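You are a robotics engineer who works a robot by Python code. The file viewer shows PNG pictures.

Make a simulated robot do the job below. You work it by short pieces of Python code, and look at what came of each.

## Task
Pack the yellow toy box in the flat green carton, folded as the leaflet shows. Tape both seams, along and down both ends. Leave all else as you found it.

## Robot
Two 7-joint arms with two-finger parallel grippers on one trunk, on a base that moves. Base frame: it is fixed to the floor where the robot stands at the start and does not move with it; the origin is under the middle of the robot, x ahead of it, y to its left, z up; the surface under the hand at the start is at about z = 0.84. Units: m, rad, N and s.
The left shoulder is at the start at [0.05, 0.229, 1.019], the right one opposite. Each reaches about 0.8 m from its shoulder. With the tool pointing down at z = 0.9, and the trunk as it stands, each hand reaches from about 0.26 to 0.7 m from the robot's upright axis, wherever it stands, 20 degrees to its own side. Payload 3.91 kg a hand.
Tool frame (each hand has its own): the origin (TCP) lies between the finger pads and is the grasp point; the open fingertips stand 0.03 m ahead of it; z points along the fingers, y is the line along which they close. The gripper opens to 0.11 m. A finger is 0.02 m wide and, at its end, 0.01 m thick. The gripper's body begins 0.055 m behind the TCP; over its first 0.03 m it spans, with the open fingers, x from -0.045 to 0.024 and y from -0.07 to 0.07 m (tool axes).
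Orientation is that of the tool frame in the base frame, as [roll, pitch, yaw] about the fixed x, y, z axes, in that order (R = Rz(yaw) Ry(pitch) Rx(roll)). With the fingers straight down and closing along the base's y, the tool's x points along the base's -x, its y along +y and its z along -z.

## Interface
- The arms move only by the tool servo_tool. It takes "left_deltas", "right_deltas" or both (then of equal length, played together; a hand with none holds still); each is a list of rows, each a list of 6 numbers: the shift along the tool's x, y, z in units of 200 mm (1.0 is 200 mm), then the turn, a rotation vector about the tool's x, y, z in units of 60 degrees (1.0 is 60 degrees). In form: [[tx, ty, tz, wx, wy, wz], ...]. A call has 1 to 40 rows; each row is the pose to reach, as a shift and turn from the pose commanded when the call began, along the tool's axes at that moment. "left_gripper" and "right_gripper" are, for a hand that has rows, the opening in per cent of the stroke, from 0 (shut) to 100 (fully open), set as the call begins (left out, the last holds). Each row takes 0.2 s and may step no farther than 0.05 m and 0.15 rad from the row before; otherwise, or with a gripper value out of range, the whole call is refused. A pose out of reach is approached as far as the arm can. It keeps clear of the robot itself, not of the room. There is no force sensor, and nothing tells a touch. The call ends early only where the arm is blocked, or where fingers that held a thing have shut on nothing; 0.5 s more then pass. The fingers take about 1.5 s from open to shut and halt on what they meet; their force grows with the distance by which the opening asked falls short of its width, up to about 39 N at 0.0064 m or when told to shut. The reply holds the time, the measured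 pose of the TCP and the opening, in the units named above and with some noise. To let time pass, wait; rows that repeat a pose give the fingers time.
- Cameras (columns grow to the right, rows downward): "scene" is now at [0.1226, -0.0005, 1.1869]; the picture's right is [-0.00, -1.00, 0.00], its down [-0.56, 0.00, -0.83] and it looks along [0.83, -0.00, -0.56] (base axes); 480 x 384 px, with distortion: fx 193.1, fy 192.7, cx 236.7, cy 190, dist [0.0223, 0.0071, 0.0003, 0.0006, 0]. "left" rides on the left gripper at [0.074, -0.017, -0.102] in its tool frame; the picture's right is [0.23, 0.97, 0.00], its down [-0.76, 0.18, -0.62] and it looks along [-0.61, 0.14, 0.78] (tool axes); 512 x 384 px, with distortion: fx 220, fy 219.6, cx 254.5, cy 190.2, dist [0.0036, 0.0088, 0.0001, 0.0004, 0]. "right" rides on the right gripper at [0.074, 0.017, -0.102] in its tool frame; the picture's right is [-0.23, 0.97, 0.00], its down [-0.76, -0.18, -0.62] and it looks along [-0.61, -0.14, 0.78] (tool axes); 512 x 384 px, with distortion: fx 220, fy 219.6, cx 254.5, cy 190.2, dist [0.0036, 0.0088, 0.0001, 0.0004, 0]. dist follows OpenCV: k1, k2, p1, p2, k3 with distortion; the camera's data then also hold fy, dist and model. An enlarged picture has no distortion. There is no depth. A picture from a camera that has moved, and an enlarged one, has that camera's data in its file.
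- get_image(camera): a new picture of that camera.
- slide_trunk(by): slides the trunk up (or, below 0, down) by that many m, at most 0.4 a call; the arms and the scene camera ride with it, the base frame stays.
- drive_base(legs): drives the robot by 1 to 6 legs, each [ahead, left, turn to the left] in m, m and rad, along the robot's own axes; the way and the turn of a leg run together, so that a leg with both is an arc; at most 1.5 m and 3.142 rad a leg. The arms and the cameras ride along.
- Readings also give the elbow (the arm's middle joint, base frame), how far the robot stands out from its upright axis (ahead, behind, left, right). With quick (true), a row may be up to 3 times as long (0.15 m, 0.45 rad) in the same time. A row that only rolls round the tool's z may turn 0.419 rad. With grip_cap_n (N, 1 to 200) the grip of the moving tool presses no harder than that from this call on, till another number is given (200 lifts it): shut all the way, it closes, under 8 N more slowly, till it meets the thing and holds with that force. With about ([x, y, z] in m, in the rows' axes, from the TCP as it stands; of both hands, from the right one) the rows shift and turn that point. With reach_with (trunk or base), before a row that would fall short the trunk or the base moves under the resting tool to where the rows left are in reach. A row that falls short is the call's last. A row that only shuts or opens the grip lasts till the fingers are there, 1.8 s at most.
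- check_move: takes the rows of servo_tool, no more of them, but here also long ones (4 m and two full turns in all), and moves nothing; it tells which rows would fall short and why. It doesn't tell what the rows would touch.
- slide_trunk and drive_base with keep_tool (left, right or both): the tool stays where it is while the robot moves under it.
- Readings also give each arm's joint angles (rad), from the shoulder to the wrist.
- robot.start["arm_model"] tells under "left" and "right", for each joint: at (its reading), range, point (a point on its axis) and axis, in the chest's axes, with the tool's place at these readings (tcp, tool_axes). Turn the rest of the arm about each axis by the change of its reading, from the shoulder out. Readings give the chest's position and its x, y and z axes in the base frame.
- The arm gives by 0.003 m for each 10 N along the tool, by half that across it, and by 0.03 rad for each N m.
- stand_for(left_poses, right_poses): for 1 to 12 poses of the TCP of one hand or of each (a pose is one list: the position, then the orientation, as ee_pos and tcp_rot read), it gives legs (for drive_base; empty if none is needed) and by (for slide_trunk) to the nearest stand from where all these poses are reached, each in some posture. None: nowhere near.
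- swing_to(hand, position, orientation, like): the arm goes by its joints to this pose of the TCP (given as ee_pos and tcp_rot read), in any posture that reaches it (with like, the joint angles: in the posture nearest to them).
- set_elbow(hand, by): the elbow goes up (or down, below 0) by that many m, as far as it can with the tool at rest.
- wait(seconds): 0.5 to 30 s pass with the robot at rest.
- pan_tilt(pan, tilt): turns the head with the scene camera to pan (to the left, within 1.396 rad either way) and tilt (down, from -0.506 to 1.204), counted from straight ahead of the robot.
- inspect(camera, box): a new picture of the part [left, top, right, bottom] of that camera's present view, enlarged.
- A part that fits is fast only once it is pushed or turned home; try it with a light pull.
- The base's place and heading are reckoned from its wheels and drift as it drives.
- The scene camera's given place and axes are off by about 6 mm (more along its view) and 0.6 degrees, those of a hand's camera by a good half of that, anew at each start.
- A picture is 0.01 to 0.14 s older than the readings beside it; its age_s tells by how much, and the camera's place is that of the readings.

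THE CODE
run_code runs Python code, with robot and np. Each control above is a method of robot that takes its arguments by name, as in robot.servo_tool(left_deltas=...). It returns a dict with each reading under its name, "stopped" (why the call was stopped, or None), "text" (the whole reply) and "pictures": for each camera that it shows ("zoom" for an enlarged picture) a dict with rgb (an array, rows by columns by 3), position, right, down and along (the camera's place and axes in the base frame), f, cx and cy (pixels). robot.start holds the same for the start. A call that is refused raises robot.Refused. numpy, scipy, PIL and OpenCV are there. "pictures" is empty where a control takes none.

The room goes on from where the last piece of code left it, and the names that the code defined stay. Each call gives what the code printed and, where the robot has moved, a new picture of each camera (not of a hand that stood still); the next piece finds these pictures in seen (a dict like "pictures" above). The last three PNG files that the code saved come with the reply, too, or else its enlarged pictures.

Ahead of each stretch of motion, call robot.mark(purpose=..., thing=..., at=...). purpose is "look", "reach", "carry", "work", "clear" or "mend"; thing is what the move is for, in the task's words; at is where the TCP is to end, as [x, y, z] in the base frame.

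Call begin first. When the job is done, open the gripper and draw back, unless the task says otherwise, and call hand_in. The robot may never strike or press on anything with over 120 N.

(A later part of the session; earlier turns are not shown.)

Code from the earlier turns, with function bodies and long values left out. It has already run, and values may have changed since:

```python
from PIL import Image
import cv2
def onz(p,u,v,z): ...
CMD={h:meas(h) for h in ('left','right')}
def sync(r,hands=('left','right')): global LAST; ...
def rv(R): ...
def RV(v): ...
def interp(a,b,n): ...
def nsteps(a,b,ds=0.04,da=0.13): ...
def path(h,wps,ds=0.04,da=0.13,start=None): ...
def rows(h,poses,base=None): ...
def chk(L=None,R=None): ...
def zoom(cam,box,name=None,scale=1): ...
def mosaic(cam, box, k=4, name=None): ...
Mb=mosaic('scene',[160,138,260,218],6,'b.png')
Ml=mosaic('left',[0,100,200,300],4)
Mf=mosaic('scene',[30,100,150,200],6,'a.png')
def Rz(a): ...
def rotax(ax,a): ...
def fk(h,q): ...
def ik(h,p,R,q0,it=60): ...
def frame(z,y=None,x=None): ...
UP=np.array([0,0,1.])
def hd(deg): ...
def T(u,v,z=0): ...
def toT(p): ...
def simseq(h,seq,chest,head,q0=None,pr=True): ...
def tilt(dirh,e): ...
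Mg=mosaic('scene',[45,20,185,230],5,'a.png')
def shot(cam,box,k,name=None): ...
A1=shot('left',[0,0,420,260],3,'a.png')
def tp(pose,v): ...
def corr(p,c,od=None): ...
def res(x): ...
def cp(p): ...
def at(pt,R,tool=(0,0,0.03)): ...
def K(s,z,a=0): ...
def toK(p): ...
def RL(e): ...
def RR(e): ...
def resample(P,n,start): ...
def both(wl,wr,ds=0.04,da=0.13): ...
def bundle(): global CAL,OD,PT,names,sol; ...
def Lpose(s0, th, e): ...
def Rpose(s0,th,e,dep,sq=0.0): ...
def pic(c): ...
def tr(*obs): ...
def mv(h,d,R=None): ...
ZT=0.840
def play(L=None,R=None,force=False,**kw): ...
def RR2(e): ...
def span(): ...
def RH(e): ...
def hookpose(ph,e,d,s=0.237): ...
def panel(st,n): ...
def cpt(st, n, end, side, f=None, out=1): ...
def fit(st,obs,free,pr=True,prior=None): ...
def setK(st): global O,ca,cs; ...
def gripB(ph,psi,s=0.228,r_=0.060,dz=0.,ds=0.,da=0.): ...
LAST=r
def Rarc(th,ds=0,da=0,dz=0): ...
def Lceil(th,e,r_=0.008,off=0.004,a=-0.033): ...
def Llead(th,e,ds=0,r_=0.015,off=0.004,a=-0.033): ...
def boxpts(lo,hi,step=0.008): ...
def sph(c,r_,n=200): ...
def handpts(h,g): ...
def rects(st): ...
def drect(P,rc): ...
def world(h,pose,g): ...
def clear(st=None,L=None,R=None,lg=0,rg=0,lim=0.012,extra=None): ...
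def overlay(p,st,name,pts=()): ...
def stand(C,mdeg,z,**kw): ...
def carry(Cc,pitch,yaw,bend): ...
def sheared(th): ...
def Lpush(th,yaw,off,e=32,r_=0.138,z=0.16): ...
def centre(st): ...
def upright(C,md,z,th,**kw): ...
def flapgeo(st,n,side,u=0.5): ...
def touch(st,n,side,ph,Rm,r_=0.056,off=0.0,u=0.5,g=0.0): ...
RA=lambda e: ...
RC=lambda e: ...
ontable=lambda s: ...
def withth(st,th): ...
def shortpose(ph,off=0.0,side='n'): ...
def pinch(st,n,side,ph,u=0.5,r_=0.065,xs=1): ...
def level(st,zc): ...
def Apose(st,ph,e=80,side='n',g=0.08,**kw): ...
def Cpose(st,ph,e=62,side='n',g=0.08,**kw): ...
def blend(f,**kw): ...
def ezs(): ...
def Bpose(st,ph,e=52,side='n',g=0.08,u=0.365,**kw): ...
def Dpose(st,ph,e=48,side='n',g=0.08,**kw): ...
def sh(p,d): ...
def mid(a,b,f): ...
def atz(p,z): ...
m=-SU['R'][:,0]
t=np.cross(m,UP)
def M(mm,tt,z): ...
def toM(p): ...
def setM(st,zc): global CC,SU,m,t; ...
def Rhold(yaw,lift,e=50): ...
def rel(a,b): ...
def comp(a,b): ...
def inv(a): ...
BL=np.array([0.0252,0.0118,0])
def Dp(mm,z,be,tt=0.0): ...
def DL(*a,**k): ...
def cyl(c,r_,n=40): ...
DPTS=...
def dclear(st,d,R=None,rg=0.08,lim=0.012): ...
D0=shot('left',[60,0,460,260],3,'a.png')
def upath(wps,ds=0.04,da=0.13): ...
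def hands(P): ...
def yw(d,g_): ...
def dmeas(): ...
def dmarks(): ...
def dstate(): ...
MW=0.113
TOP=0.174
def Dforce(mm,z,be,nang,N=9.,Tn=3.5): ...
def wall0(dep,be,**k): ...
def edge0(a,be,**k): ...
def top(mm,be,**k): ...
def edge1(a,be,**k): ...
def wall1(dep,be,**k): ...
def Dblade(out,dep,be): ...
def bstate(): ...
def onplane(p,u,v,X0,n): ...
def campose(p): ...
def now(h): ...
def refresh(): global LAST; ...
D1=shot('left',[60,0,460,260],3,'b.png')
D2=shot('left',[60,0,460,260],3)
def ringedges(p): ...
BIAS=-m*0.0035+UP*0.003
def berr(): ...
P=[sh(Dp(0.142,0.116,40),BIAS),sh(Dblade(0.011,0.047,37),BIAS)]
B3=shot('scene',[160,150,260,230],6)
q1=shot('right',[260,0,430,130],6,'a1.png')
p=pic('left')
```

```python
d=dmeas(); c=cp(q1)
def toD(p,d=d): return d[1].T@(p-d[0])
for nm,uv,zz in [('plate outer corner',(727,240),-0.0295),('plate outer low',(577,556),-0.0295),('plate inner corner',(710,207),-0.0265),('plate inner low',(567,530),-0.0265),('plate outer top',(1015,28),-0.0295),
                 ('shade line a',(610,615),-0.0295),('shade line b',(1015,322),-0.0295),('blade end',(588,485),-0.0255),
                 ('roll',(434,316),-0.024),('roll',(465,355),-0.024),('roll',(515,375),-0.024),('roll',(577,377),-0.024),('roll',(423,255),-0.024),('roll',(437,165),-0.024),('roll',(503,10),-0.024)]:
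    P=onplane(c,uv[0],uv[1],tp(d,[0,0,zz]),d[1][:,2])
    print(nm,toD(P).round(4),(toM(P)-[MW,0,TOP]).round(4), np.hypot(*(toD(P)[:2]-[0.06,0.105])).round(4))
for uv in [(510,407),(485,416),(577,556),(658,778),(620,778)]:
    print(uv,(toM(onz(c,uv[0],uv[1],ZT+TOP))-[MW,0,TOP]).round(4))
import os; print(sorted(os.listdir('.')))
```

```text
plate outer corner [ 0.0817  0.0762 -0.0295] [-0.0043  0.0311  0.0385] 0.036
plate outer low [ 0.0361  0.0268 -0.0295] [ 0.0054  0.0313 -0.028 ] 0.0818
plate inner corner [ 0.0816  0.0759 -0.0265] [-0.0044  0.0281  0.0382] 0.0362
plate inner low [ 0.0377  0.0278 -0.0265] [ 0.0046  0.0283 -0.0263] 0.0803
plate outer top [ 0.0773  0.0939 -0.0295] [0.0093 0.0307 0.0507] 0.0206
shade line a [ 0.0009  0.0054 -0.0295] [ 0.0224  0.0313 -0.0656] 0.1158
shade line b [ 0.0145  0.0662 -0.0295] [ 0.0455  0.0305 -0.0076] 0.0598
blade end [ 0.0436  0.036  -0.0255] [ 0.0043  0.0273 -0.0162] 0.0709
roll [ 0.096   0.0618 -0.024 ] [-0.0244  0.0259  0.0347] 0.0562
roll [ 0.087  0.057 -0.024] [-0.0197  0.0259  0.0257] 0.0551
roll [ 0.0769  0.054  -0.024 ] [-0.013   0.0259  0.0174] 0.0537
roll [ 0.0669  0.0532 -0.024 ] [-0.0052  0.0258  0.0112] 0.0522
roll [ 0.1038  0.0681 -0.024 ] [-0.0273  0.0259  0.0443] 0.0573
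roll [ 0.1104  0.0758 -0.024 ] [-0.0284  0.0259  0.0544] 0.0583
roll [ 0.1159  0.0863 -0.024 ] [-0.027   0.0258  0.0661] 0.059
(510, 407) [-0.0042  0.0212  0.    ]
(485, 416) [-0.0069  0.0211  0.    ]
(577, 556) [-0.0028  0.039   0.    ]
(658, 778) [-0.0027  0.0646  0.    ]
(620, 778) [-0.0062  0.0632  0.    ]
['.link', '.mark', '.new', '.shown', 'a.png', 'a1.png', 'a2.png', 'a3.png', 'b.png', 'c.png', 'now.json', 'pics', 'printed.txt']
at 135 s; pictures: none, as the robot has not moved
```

```python
d=dmeas(); c=q1
for nm,uv,zz in [('plate outer corner',(727,240),-0.0295),('plate outer low',(577,556),-0.0295),('plate inner corner',(710,207),-0.0265),('plate inner low',(567,530),-0.0265),('plate outer top',(1015,28),-0.0295),
                 ('shade line a',(610,615),-0.0295),('shade line b',(1015,322),-0.0295),('blade end',(588,485),-0.0255),
                 ('roll',(434,316),-0.024),('roll',(465,355),-0.024),('roll',(515,375),-0.024),('roll',(577,377),-0.024),('roll',(423,255),-0.024),('roll',(437,165),-0.024),('roll',(503,10),-0.024)]:
    P=onplane(c,uv[0],uv[1],tp(d,[0,0,zz]),d[1][:,2])
    print(nm,toD(P).round(4),(toM(P)-[MW,0,TOP]).round(4), np.hypot(*(toD(P)[:2]-[0.06,0.105])).round(4))
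for uv in [(510,407),(485,416),(577,556),(658,778),(620,778)]:
    print(uv,(toM(onz(c,uv[0],uv[1],ZT+TOP))-[MW,0,TOP]).round(4))
for k,v in list(globals().items()):
    if isinstance(v,dict) and 'rgb' in v: print(k,v.get('cam'),v['rgb'].shape,np.round(toT(np.array(v['position'])),3))
z=zoom('right',[320,35,400,95],'a1.png',2)
```

```text
plate outer corner [ 0.0792  0.0788 -0.0295] [-0.0008  0.031   0.0393] 0.0325
plate outer low [ 0.0337  0.0287 -0.0295] [ 0.0085  0.0313 -0.0278] 0.0807
plate inner corner [ 0.0793  0.0786 -0.0265] [-0.0011  0.028   0.0392] 0.0327
plate inner low [ 0.0355  0.0299 -0.0265] [ 0.0076  0.0283 -0.0258] 0.079
plate outer top [ 0.0747  0.097  -0.0295] [0.0132 0.0306 0.0518] 0.0168
shade line a [-0.0011  0.0075 -0.0295] [ 0.0252  0.0312 -0.0649] 0.1151
shade line b [ 0.0119  0.069  -0.0295] [ 0.0492  0.0304 -0.0069] 0.0601
blade end [ 0.0415  0.0381 -0.0255] [ 0.0073  0.0272 -0.0156] 0.0694
roll [ 0.0942  0.0641 -0.024 ] [-0.0216  0.0259  0.0356] 0.0533
roll [ 0.0852  0.0593 -0.024 ] [-0.0168  0.0259  0.0265] 0.0522
roll [ 0.0749  0.0563 -0.024 ] [-0.0101  0.0258  0.0182] 0.051
roll [ 0.0648  0.0556 -0.024 ] [-0.0022  0.0257  0.0119] 0.0497
roll [ 0.1021  0.0705 -0.024 ] [-0.0245  0.0259  0.0454] 0.0544
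roll [ 0.1088  0.0784 -0.024 ] [-0.0256  0.0258  0.0556] 0.0556
roll [ 0.1144  0.0891 -0.024 ] [-0.0241  0.0257  0.0676] 0.0566
(510, 407) [-0.001   0.0208  0.    ]
(485, 416) [-0.0038  0.0207  0.    ]
(577, 556) [0.0004 0.0391 0.    ]
(658, 778) [0.0006 0.0653 0.    ]
(620, 778) [-0.0031  0.0639  0.    ]
Ma scene (600, 864, 3) [0.114 0.046 0.347]
Mb scene (480, 600, 3) [0.114 0.046 0.347]
Mc right (690, 1116, 3) [ 0.374 -0.216  0.332]
Ml left (800, 800, 3) [0.216 0.347 0.33 ]
Ms_full scene (780, 1170, 3) [0.114 0.046 0.347]
Md scene (720, 1080, 3) [ 0.108 -0.002  0.325]
Me scene (510, 1080, 3) [ 0.108 -0.002  0.325]
Mf scene (600, 720, 3) [ 0.108 -0.002  0.325]
p left (384, 512, 3) [0.6   0.083 0.204]
Mg scene (1050, 700, 3) [ 0.087 -0.067  0.366]
Mh scene (690, 1140, 3) [ 0.171 -0.062  0.557]
A1 left (780, 1260, 3) [0.389 0.172 0.329]
A2 right (720, 1176, 3) [ 0.305 -0.406  0.334]
A3 scene (560, 1520, 3) [ 0.171 -0.062  0.557]
q left (800, 800, 3) [0.216 0.347 0.33 ]
c right (780, 1020, 3) [ 0.634 -0.107  0.329]
R0p right (384, 512, 3) [0.416 0.073 0.272]
L0p left (384, 512, 3) [0.216 0.347 0.33 ]
B1 left (580, 1020, 3) [0.422 0.06  0.222]
B2 right (800, 1040, 3) [ 0.636 -0.106  0.329]
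B3 scene (480, 600, 3) [ 0.17  -0.061  0.563]
sl left (384, 512, 3) [ 0.562 -0.066  0.345]
sr right (384, 512, 3) [ 0.491 -0.118  0.355]
B4 scene (800, 960, 3) [ 0.17  -0.062  0.564]
p_ left (780, 1260, 3) [0.389 0.172 0.329]
D1 left (780, 1200, 3) [0.595 0.082 0.21 ]
D3 scene (600, 700, 3) [ 0.17  -0.062  0.565]
D0 left (780, 1200, 3) [0.531 0.258 0.117]
D2 left (780, 1200, 3) [0.622 0.102 0.23 ]
q1 right (780, 1020, 3) [ 0.634 -0.107  0.329]
q2 scene (740, 800, 3) [ 0.17  -0.061  0.563]
at 135 s; pictures: a1.png
```

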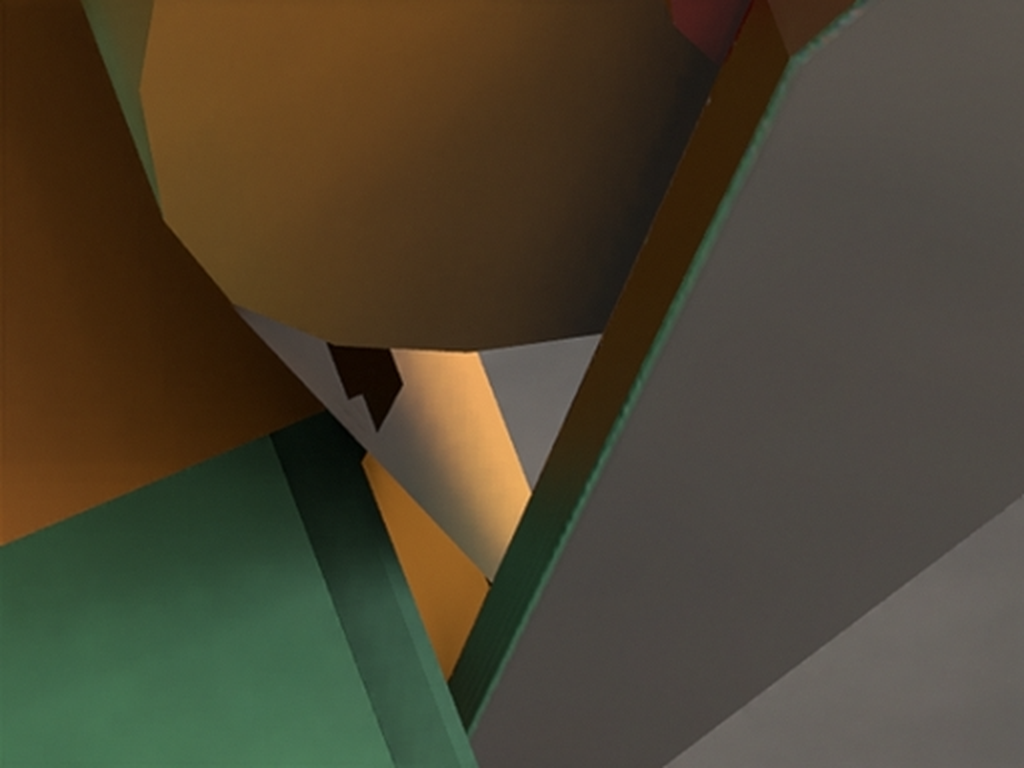

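```python
Image.fromarray(D0['rgb']).save('a1.png'); Image.fromarray(Ml['rgb']).save('a2.png'); Image.fromarray(Mg['rgb']).save('a3.png')
```

```text
at 135 s; pictures: a1.png, a2.png, a3.png
```

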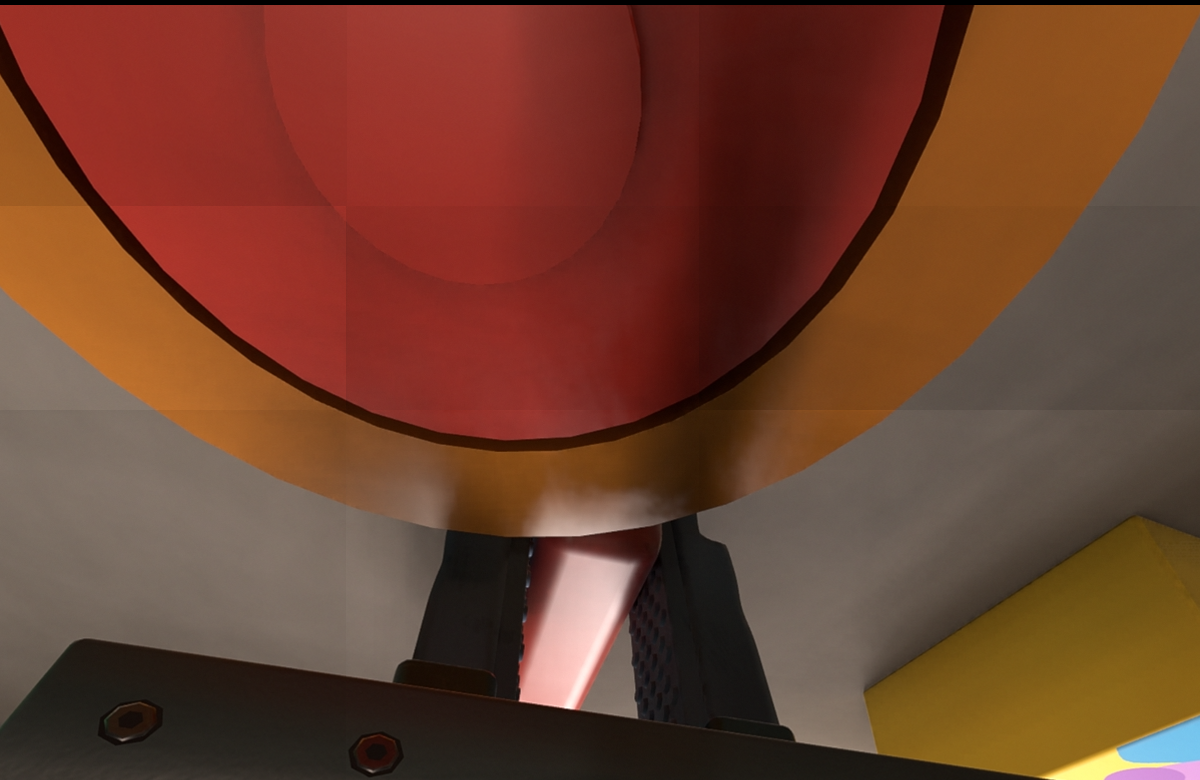

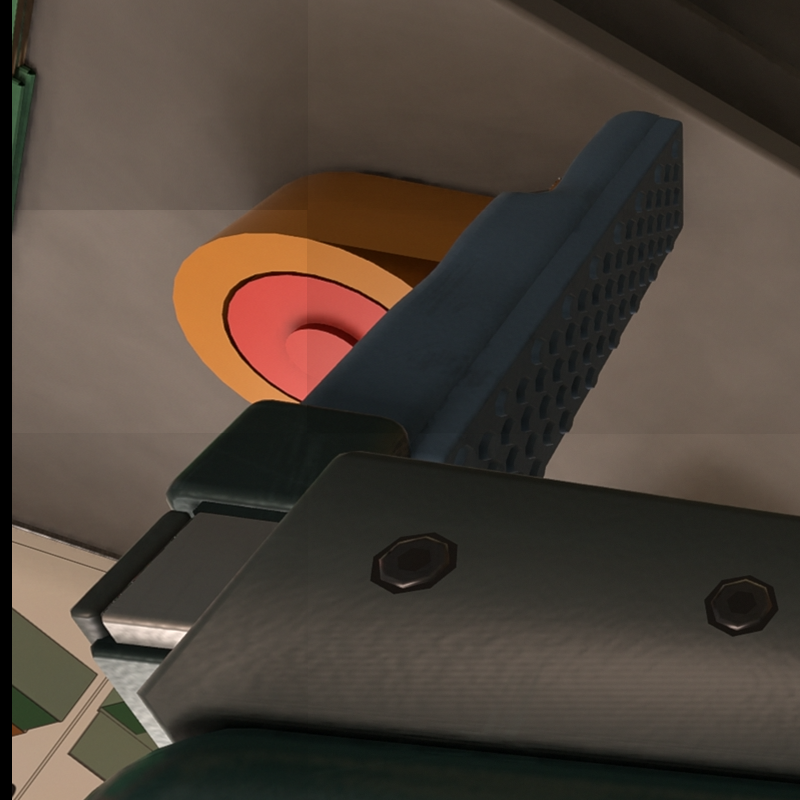

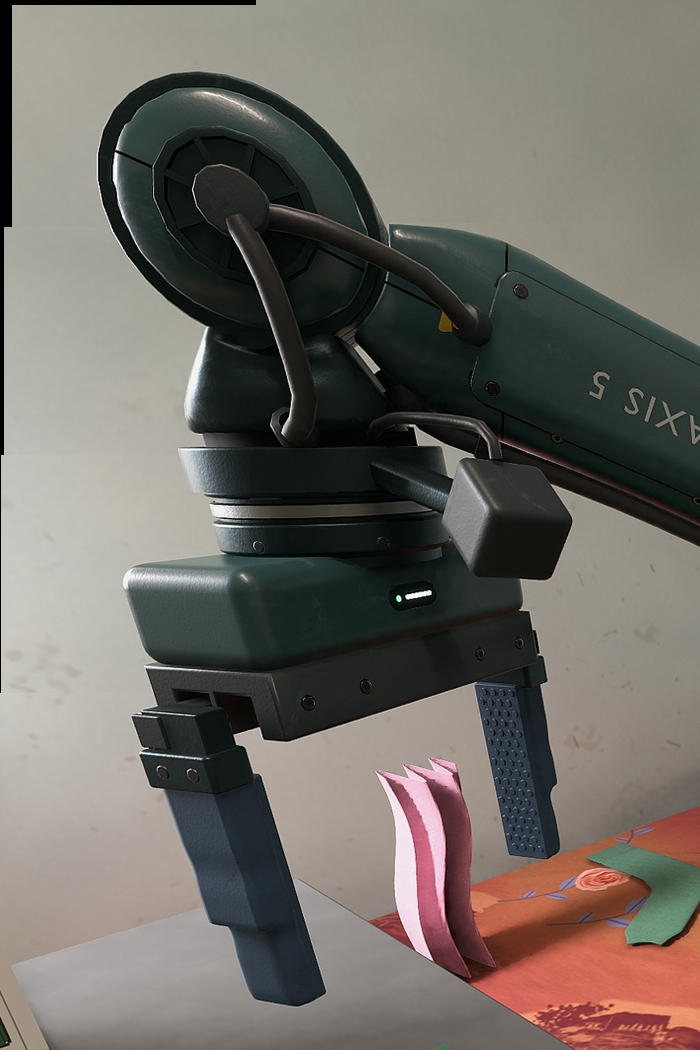

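```python
ims=[]
for k in ['Ma','Mb','Ms_full','Md','Me','Mf','Mh','A1','A3','B3','B4','D3']:
    v=globals()[k]; im=Image.fromarray(v['rgb']); im.thumbnail((400,300)); c_=Image.new('RGB',(400,300)); c_.paste(im,(0,0)); a=np.array(c_); cv2.putText(a,k,(5,20),0,0.7,(255,255,0),2); ims.append(a)
Image.fromarray(np.vstack([np.hstack(ims[i:i+3]) for i in range(0,12,3)])).save('a1.png')
```

```text
at 135 s; pictures: a1.png
```

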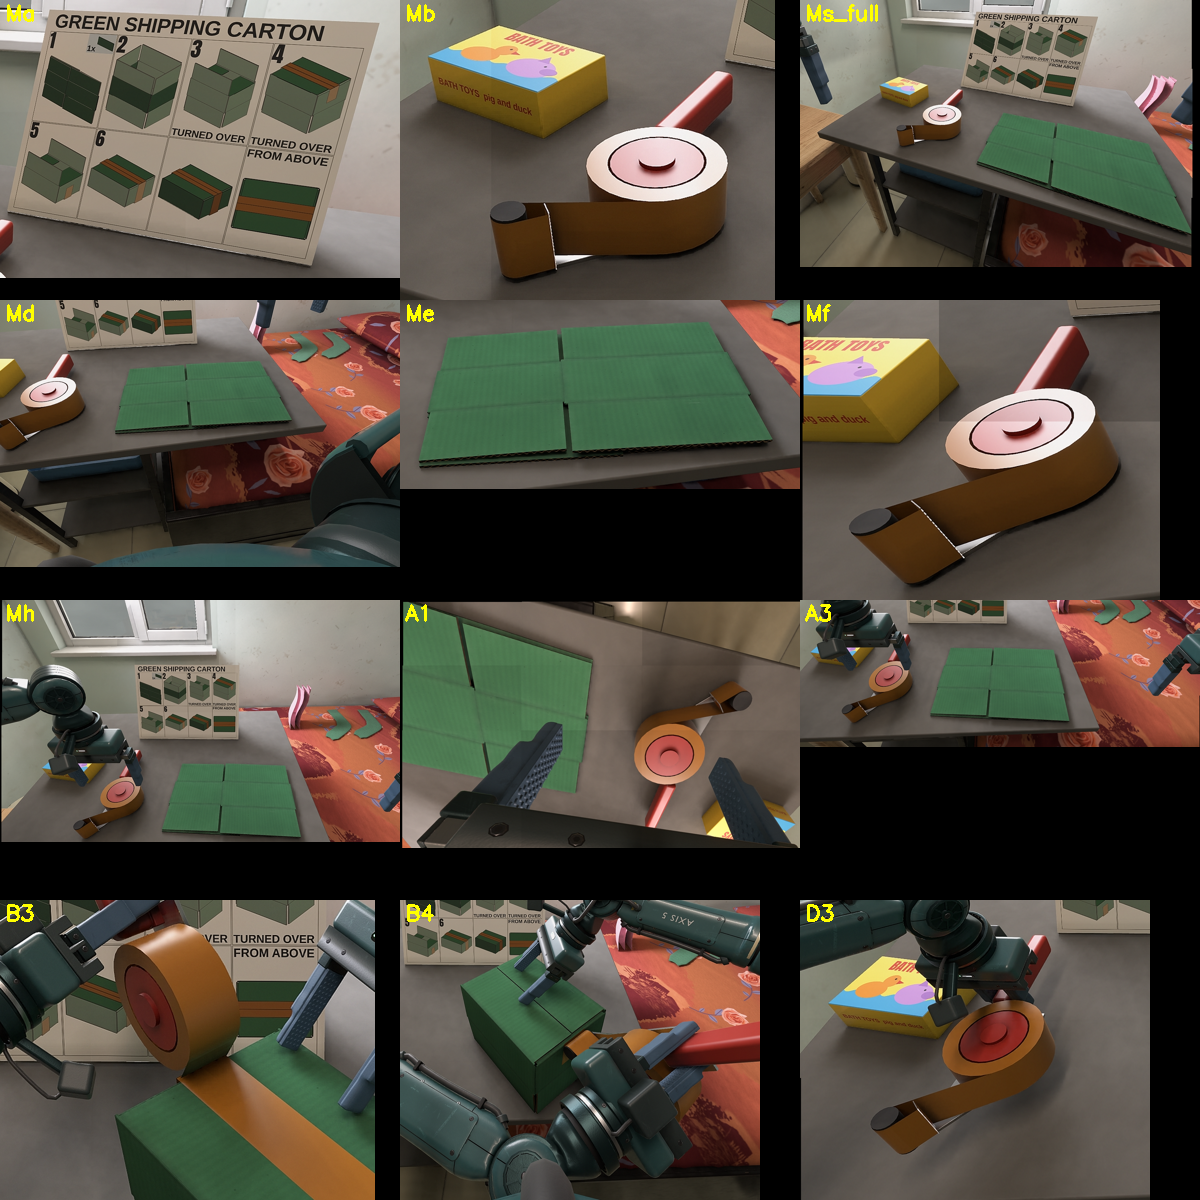

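```python
def crop(v,box,s,name): im=Image.fromarray(v['rgb']).crop(box); im.resize((int(im.width*s),int(im.height*s)),Image.LANCZOS).save(name)
crop(Mb,(120,180,540,470),2.6,'a1.png'); crop(Mf,(70,150,650,580),2,'a2.png'); crop(A1,(720,240,1130,620),2.6,'a3.png')
```

```text
at 135 s; pictures: a1.png, a2.png, a3.png
```

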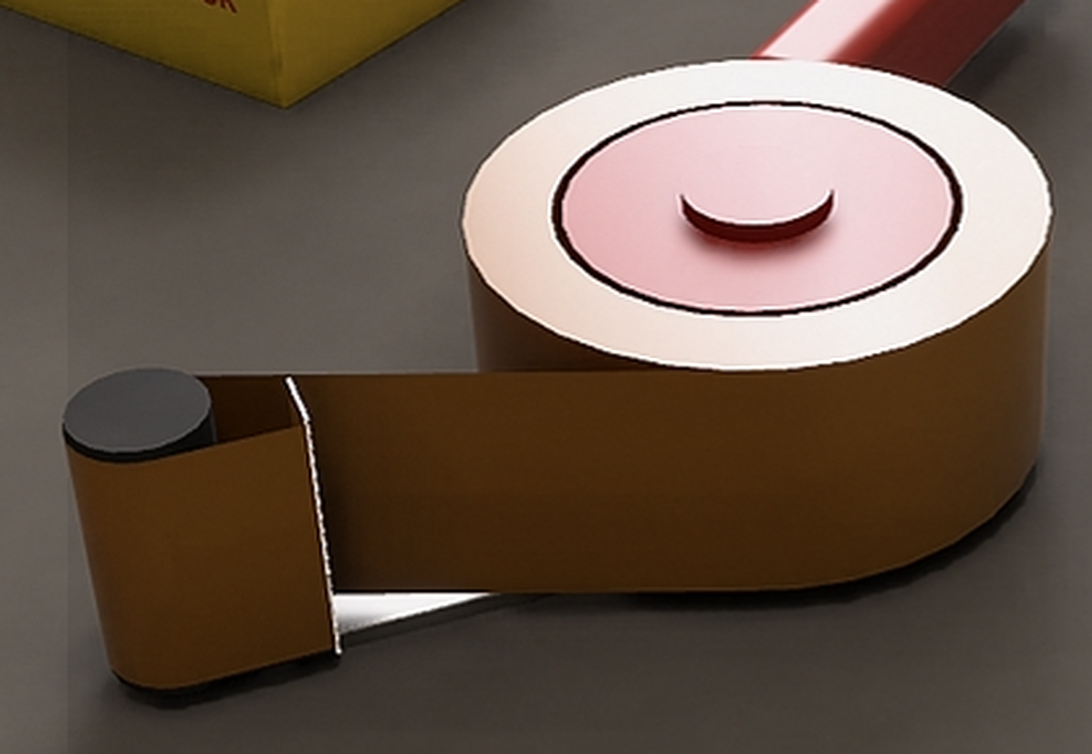

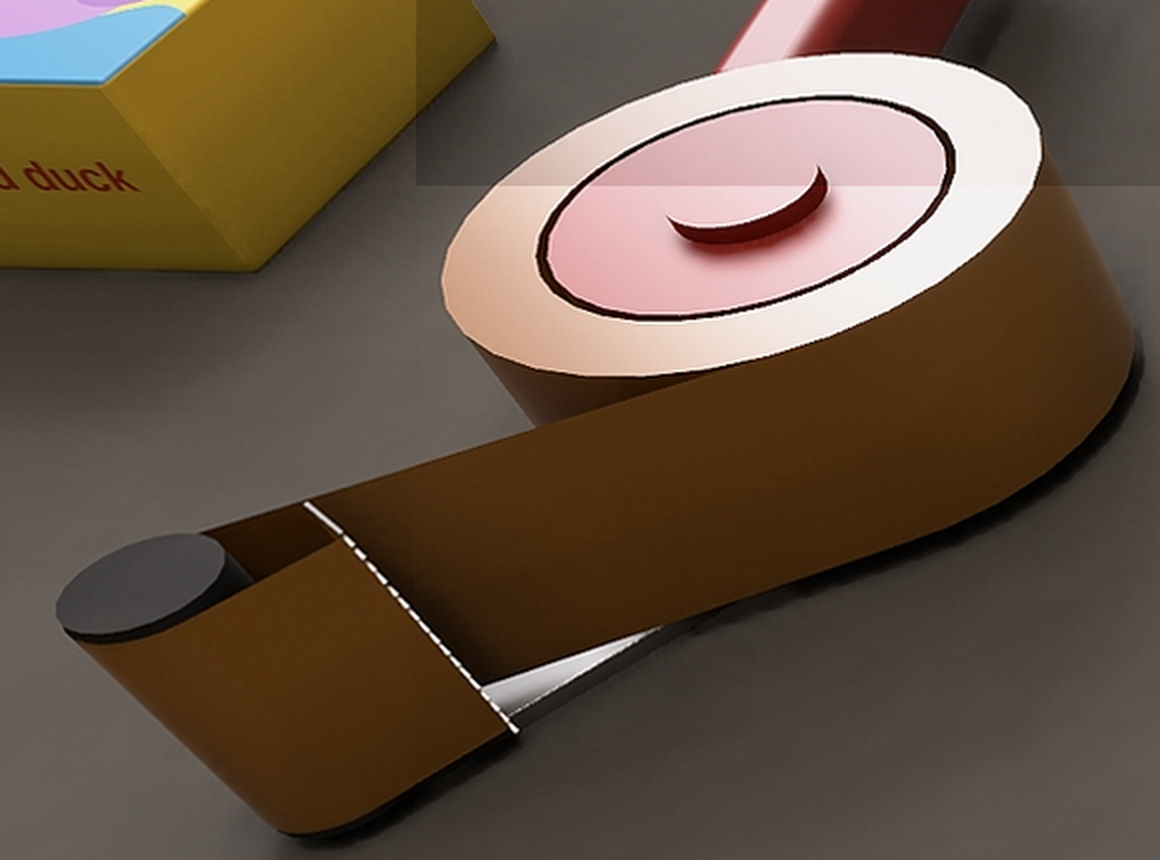

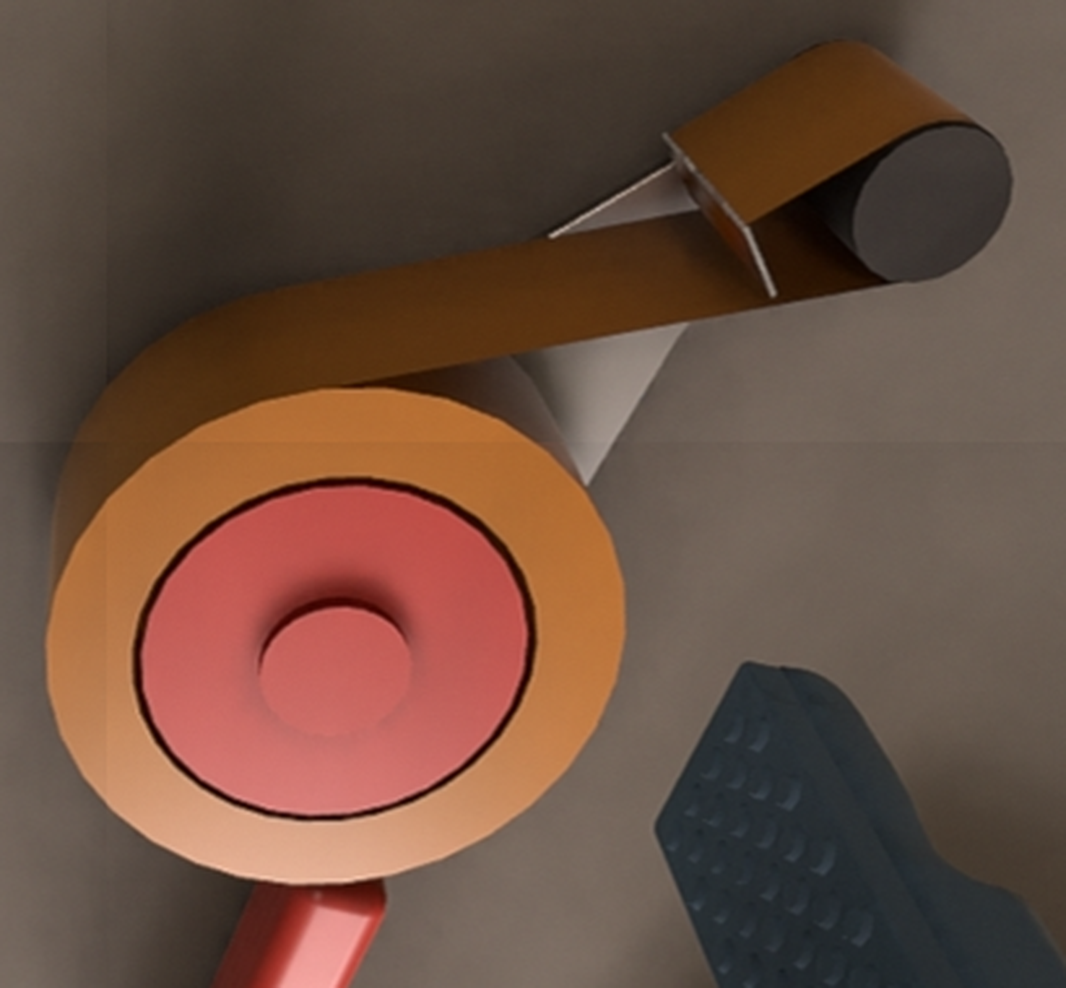

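```python
P=upath([Dp(0.136,0.112,35),Dp(0.141,0.122,39),Dp(0.143,0.134,44)],ds=0.012)
H=[sh(h,BIAS) for h in hands(P)]
robot.mark(purpose='look',thing='tape',at=list(map(float,H[-1][0])))
play(L=H); dstate(); bstate()
q1=shot('right',[260,0,430,130],6,'a1.png')
```

```text
left t 136.0 pos [ 0.7096 -0.1977  1.1311] err mm [ 1.3  0.  -1.3] rot err [ 0.002  0.001 -0.001] open 0.022
roller [ 0.1407 -0.0001  0.1357] beta 44.0 axis tilt [-0.0587  0.1161] open 0.022
blade out, depth [17.8 12.3]
at 136 s; pictures: scene, left, a1.png
```

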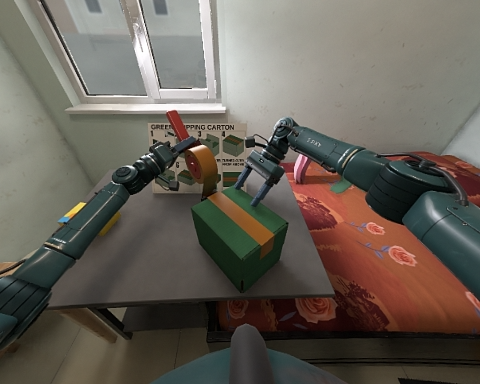

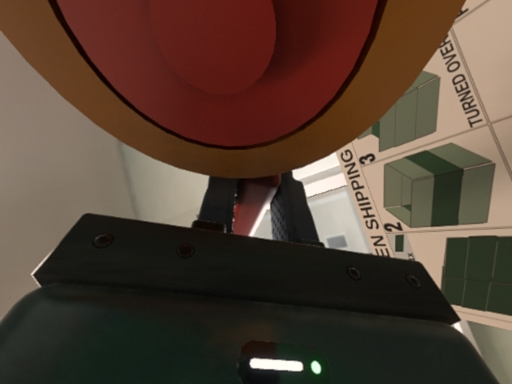

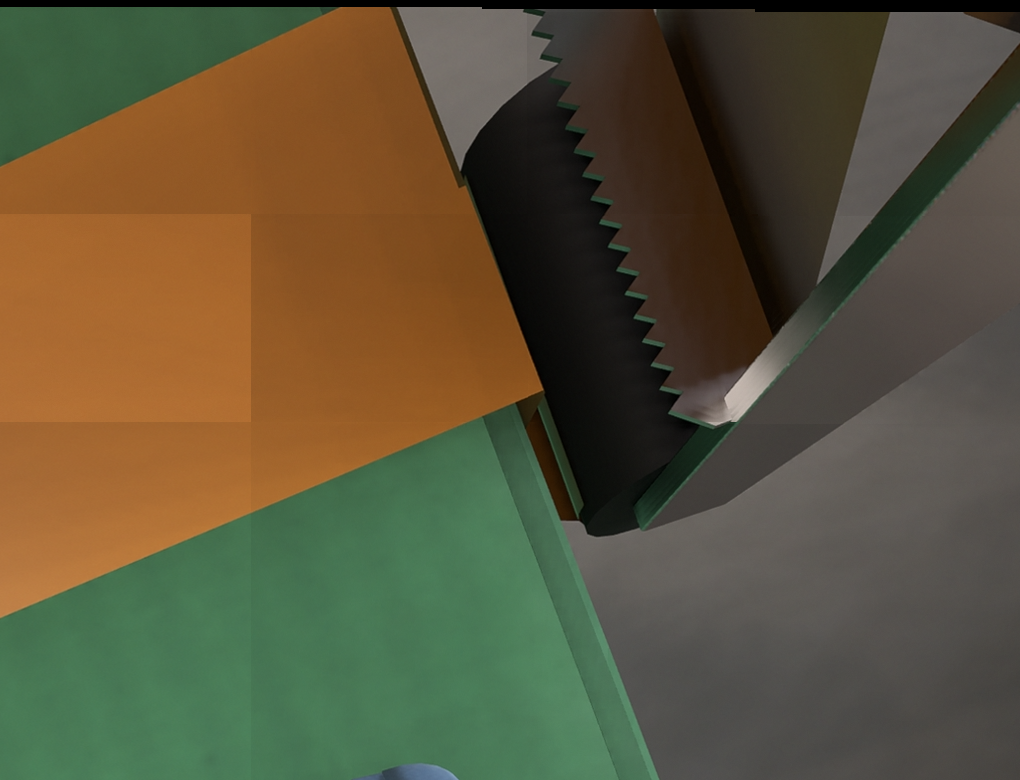

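```python
d=dmeas()
pts=[tp(d,[0.012*np.cos(a),0.012*np.sin(a),zz]) for a in np.linspace(0,2*np.pi,24,endpoint=False) for zz in (-0.0265,0.0265)]
pts+=[tp(d,BL+[0,0,zz]) for zz in np.linspace(-0.025,0.025,11)]
pts+=[M(MW,tt,TOP) for tt in np.linspace(-0.024,0.06,8)]
overlay(q1,None,'a1.png',pts)
for zz in (-0.0265,-0.0235):
  for nm,uv,z_ in [('blade tip',(669,413),zz+0.001),('plate low corner out',(642,530),zz-0.003),('plate low corner in',(635,511),zz),('plate edge out',(1019,106),zz-0.003),('plate edge in',(1019,44),zz),('roller',(585,530),zz),('tape corner',(543,390),zz+0.0025),('span',(562,519),zz+0.0025),('span',(580,520),zz+0.0025)]:
    P=onplane(q1,uv[0],uv[1],tp(d,[0,0,z_]),d[1][:,2])
    print(nm,toD(P).round(4),(toM(P)-[MW,0,TOP]).round(4))
print(toM(onz(q1,543,390,ZT+TOP))-[MW,0,TOP], toM(np.array(cp(q1)['position'])))
```

```text
blade tip [ 0.0382  0.048  -0.0239] [ 0.0156  0.0254 -0.0093]
plate low corner out [ 0.0189  0.029  -0.0278] [ 0.0208  0.0294 -0.0358]
plate low corner in [ 0.018   0.0285 -0.0248] [ 0.0213  0.0264 -0.0369]
plate edge out [ 0.0582  0.0907 -0.0285] [0.0233 0.0295 0.0372]
plate edge in [ 0.0606  0.0928 -0.0255] [0.0224 0.0265 0.0403]
roller [ 0.0236  0.0249 -0.0247] [ 0.0145  0.0264 -0.0367]
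tape corner [ 0.0625  0.0508 -0.0222] [-0.0029  0.0239  0.0067]
span [ 0.0255  0.0237 -0.0221] [ 0.0123  0.0239 -0.0366]
span [ 0.0207  0.0229 -0.0222] [ 0.0158  0.0239 -0.04  ]
blade tip [ 0.0297  0.0434 -0.0209] [ 0.0199  0.0224 -0.018 ]
plate low corner out [ 0.0087  0.0229 -0.0248] [ 0.0257  0.0264 -0.0467]
plate low corner in [ 0.0082  0.0227 -0.0218] [ 0.0259  0.0234 -0.0472]
plate edge out [ 0.0503  0.0882 -0.0255] [0.0283 0.0265 0.0306]
plate edge in [ 0.0532  0.0905 -0.0225] [0.0271 0.0235 0.0342]
roller [ 0.0142  0.0189 -0.0217] [ 0.0189  0.0234 -0.047 ]
tape corner [ 0.0555  0.0465 -0.0192] [ 0.0003  0.0209 -0.0009]
span [ 0.0166  0.0179 -0.0191] [ 0.0163  0.0209 -0.0465]
span [ 0.0115  0.017  -0.0191] [ 0.02    0.0209 -0.05  ]
[0.0032 0.0208 0.    ] [0.0484 0.0816 0.3255]
at 136 s; pictures: a1.png
```

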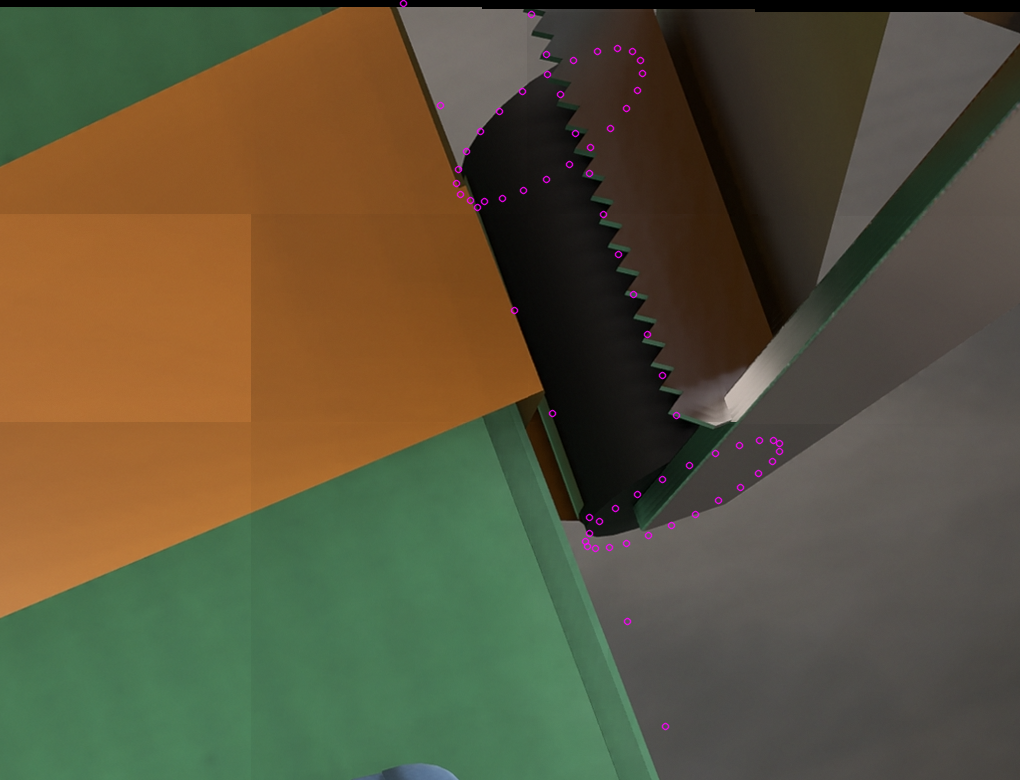

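```python
P=upath([Dp(0.135,0.121,49),wall1(0.060,50,N=6,Tn=1),wall1(0.060,44,N=8,Tn=1),wall1(0.060,39,N=9,Tn=1)],ds=0.01,da=0.06)
H=[sh(h,BIAS) for h in hands(P)]
robot.mark(purpose='work',thing='tape',at=list(map(float,H[-1][0])))
play(L=H); dstate(); bstate()
q1=shot('right',[260,0,430,130],6,'a1.png')
```

```text
left t 137.9 pos [ 0.6752 -0.2046  1.1255] err mm [5.6 4.1 1.2] rot err [ 0.007 -0.031  0.011] open 0.022
roller [ 0.1251 -0.0012  0.1189] beta 37.2 axis tilt [ 0.6299 -0.1111] open 0.022
blade out, depth [-0.9 30.4]
at 138 s; pictures: scene, left, a1.png
```

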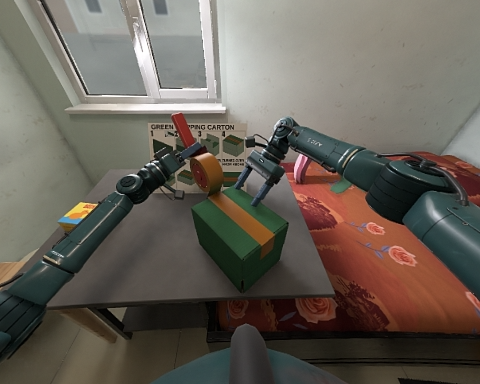

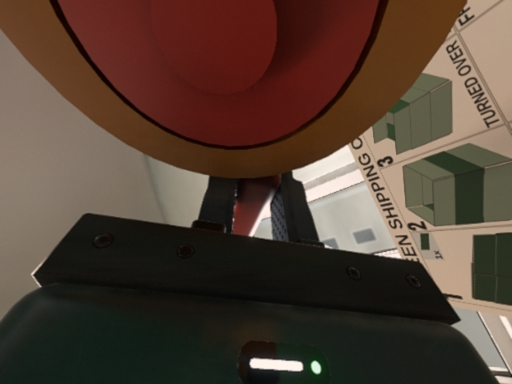

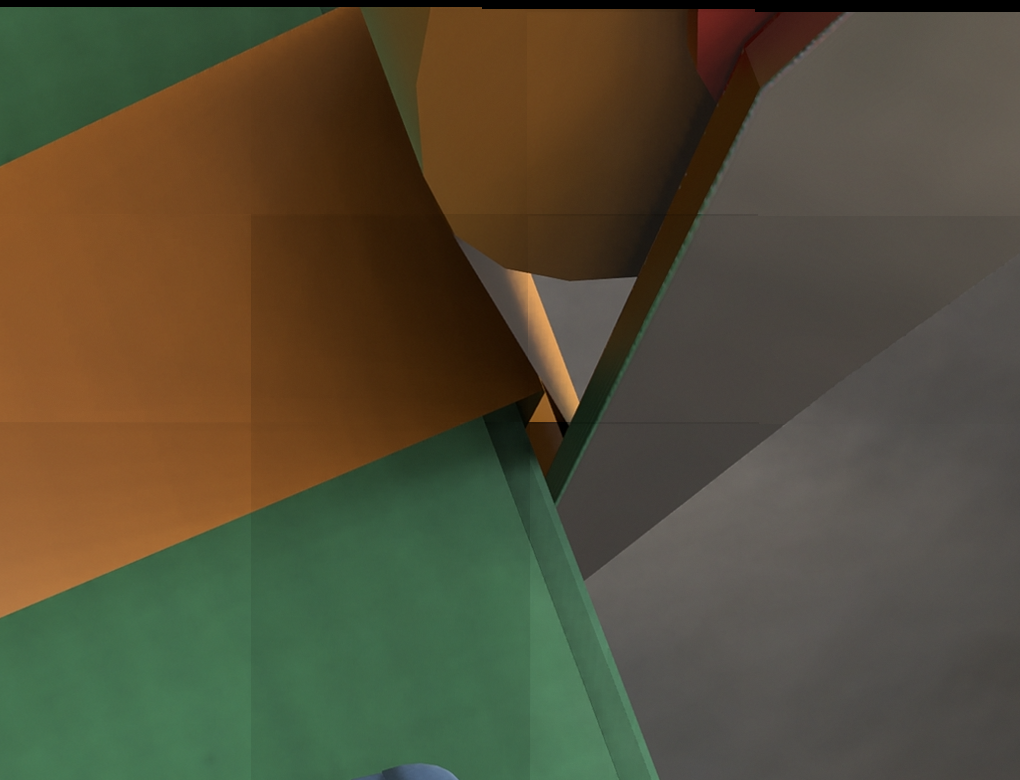

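```python
P=upath([wall1(0.060,35,N=9,Tn=1)],ds=0.01,da=0.04)
H=[sh(h,BIAS) for h in hands(P)]
play(L=H); dstate(); bstate()
q1=shot('right',[260,0,430,130],6,'a1.png')
```

```text
left t 138.8 pos [ 0.664  -0.2093  1.132 ] err mm [6.2 2.7 2.2] rot err [ 0.007 -0.026  0.014] open 0.0222
roller [0.1241 0.0001 0.1203] beta 33.4 axis tilt [ 0.7828 -0.0141] open 0.0222
blade out, depth [-3.5 29.9]
at 139 s; pictures: scene, left, a1.png
```

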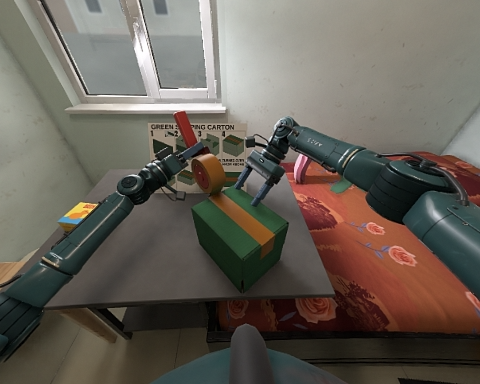

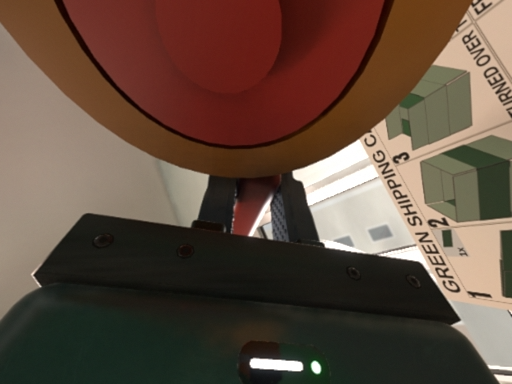

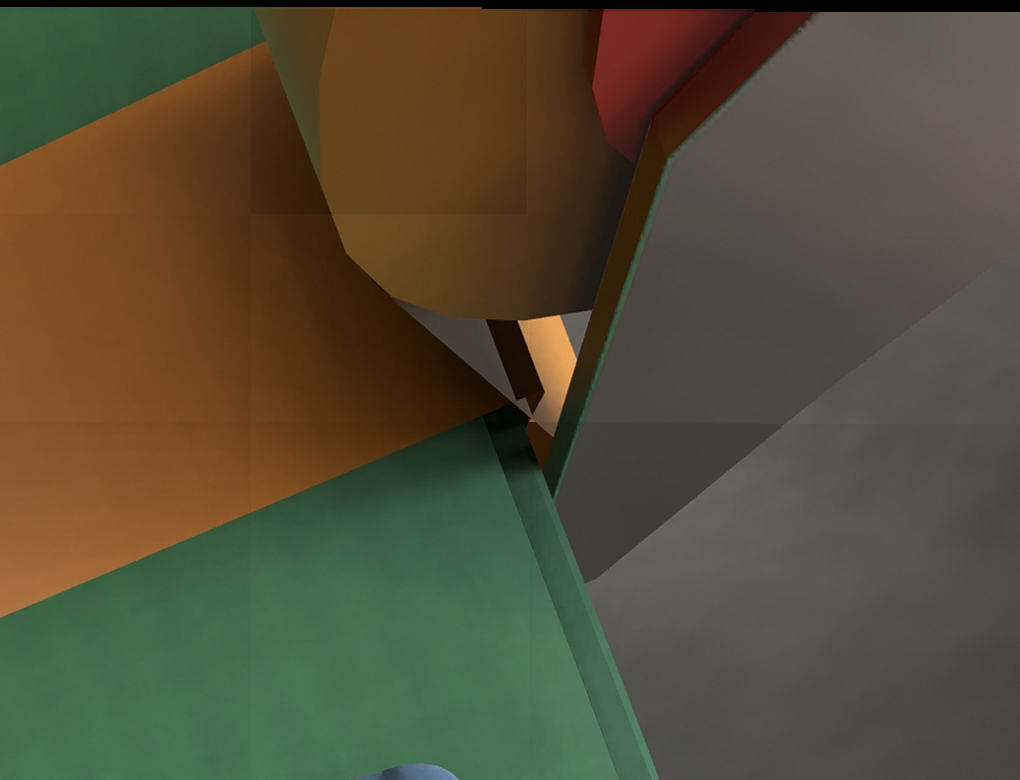

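```python
P=upath([wall1(0.059,29,N=9,Tn=1)],ds=0.01,da=0.04)
H=[sh(h,BIAS) for h in hands(P)]
play(L=H); dstate(); bstate()
q1=shot('right',[260,0,430,130],6,'a1.png')
```

```text
left t 139.7 pos [ 0.6476 -0.2131  1.1416] err mm [7.9 4.1 4.3] rot err [ 0.008 -0.036  0.013] open 0.0227
roller [ 0.1272 -0.0006  0.1228] beta 26.9 axis tilt [ 0.7556 -0.142 ] open 0.0227
blade out, depth [-2.9 29.3]
at 140 s; pictures: scene, left, a1.png
```

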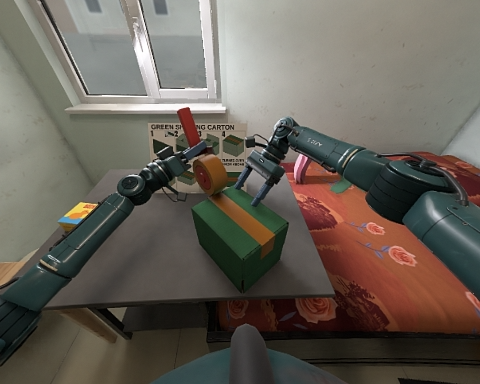

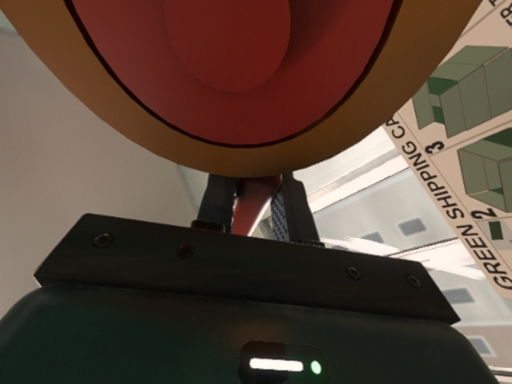

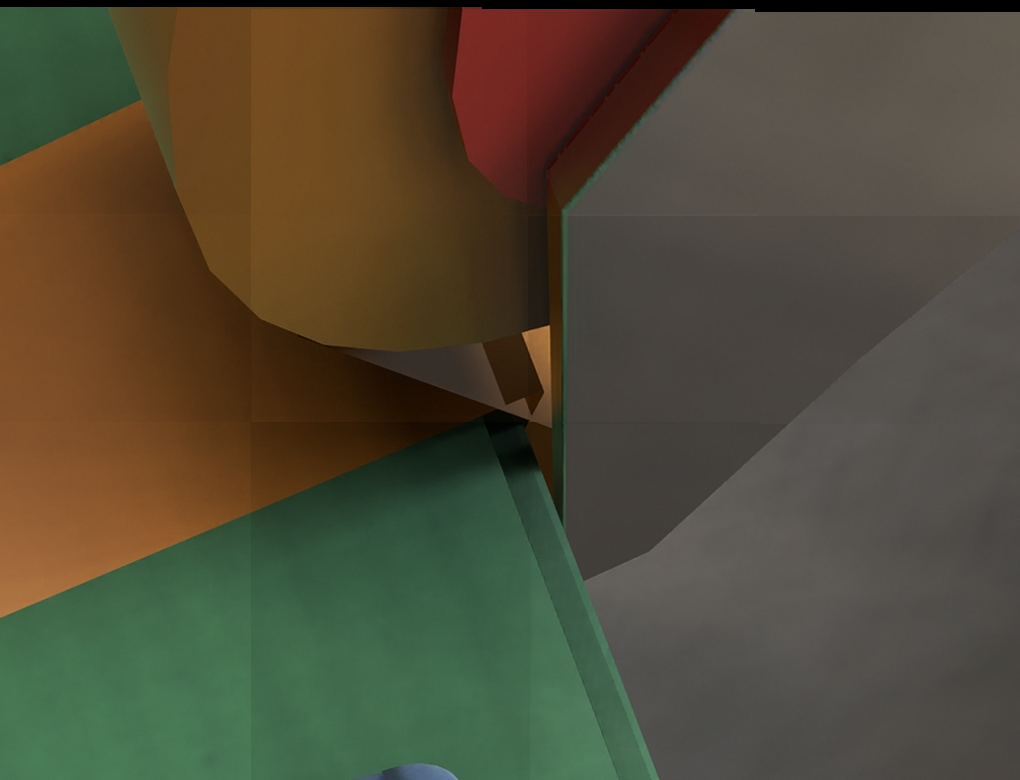

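```python
P=upath([Dp(0.133,0.121,28),Dp(0.144,0.134,42)],ds=0.012,da=0.09)
H=[sh(h,BIAS) for h in hands(P)]
robot.mark(purpose='clear',thing='tape',at=list(map(float,H[-1][0])))
play(L=H); dstate(); bstate()
q1=shot('right',[260,0,430,130],6,'a1.png')
```

```text
left t 141.2 pos [ 0.7057 -0.1972  1.1328] err mm [ 1.7  1.8 -3.1] rot err [-0.001  0.004 -0.001] open 0.0217
roller [ 0.142  -0.0014  0.1343] beta 42.2 axis tilt [-0.0636  0.0057] open 0.0217
blade out, depth [18.3 14.1]
at 141 s; pictures: scene, left, a1.png
```

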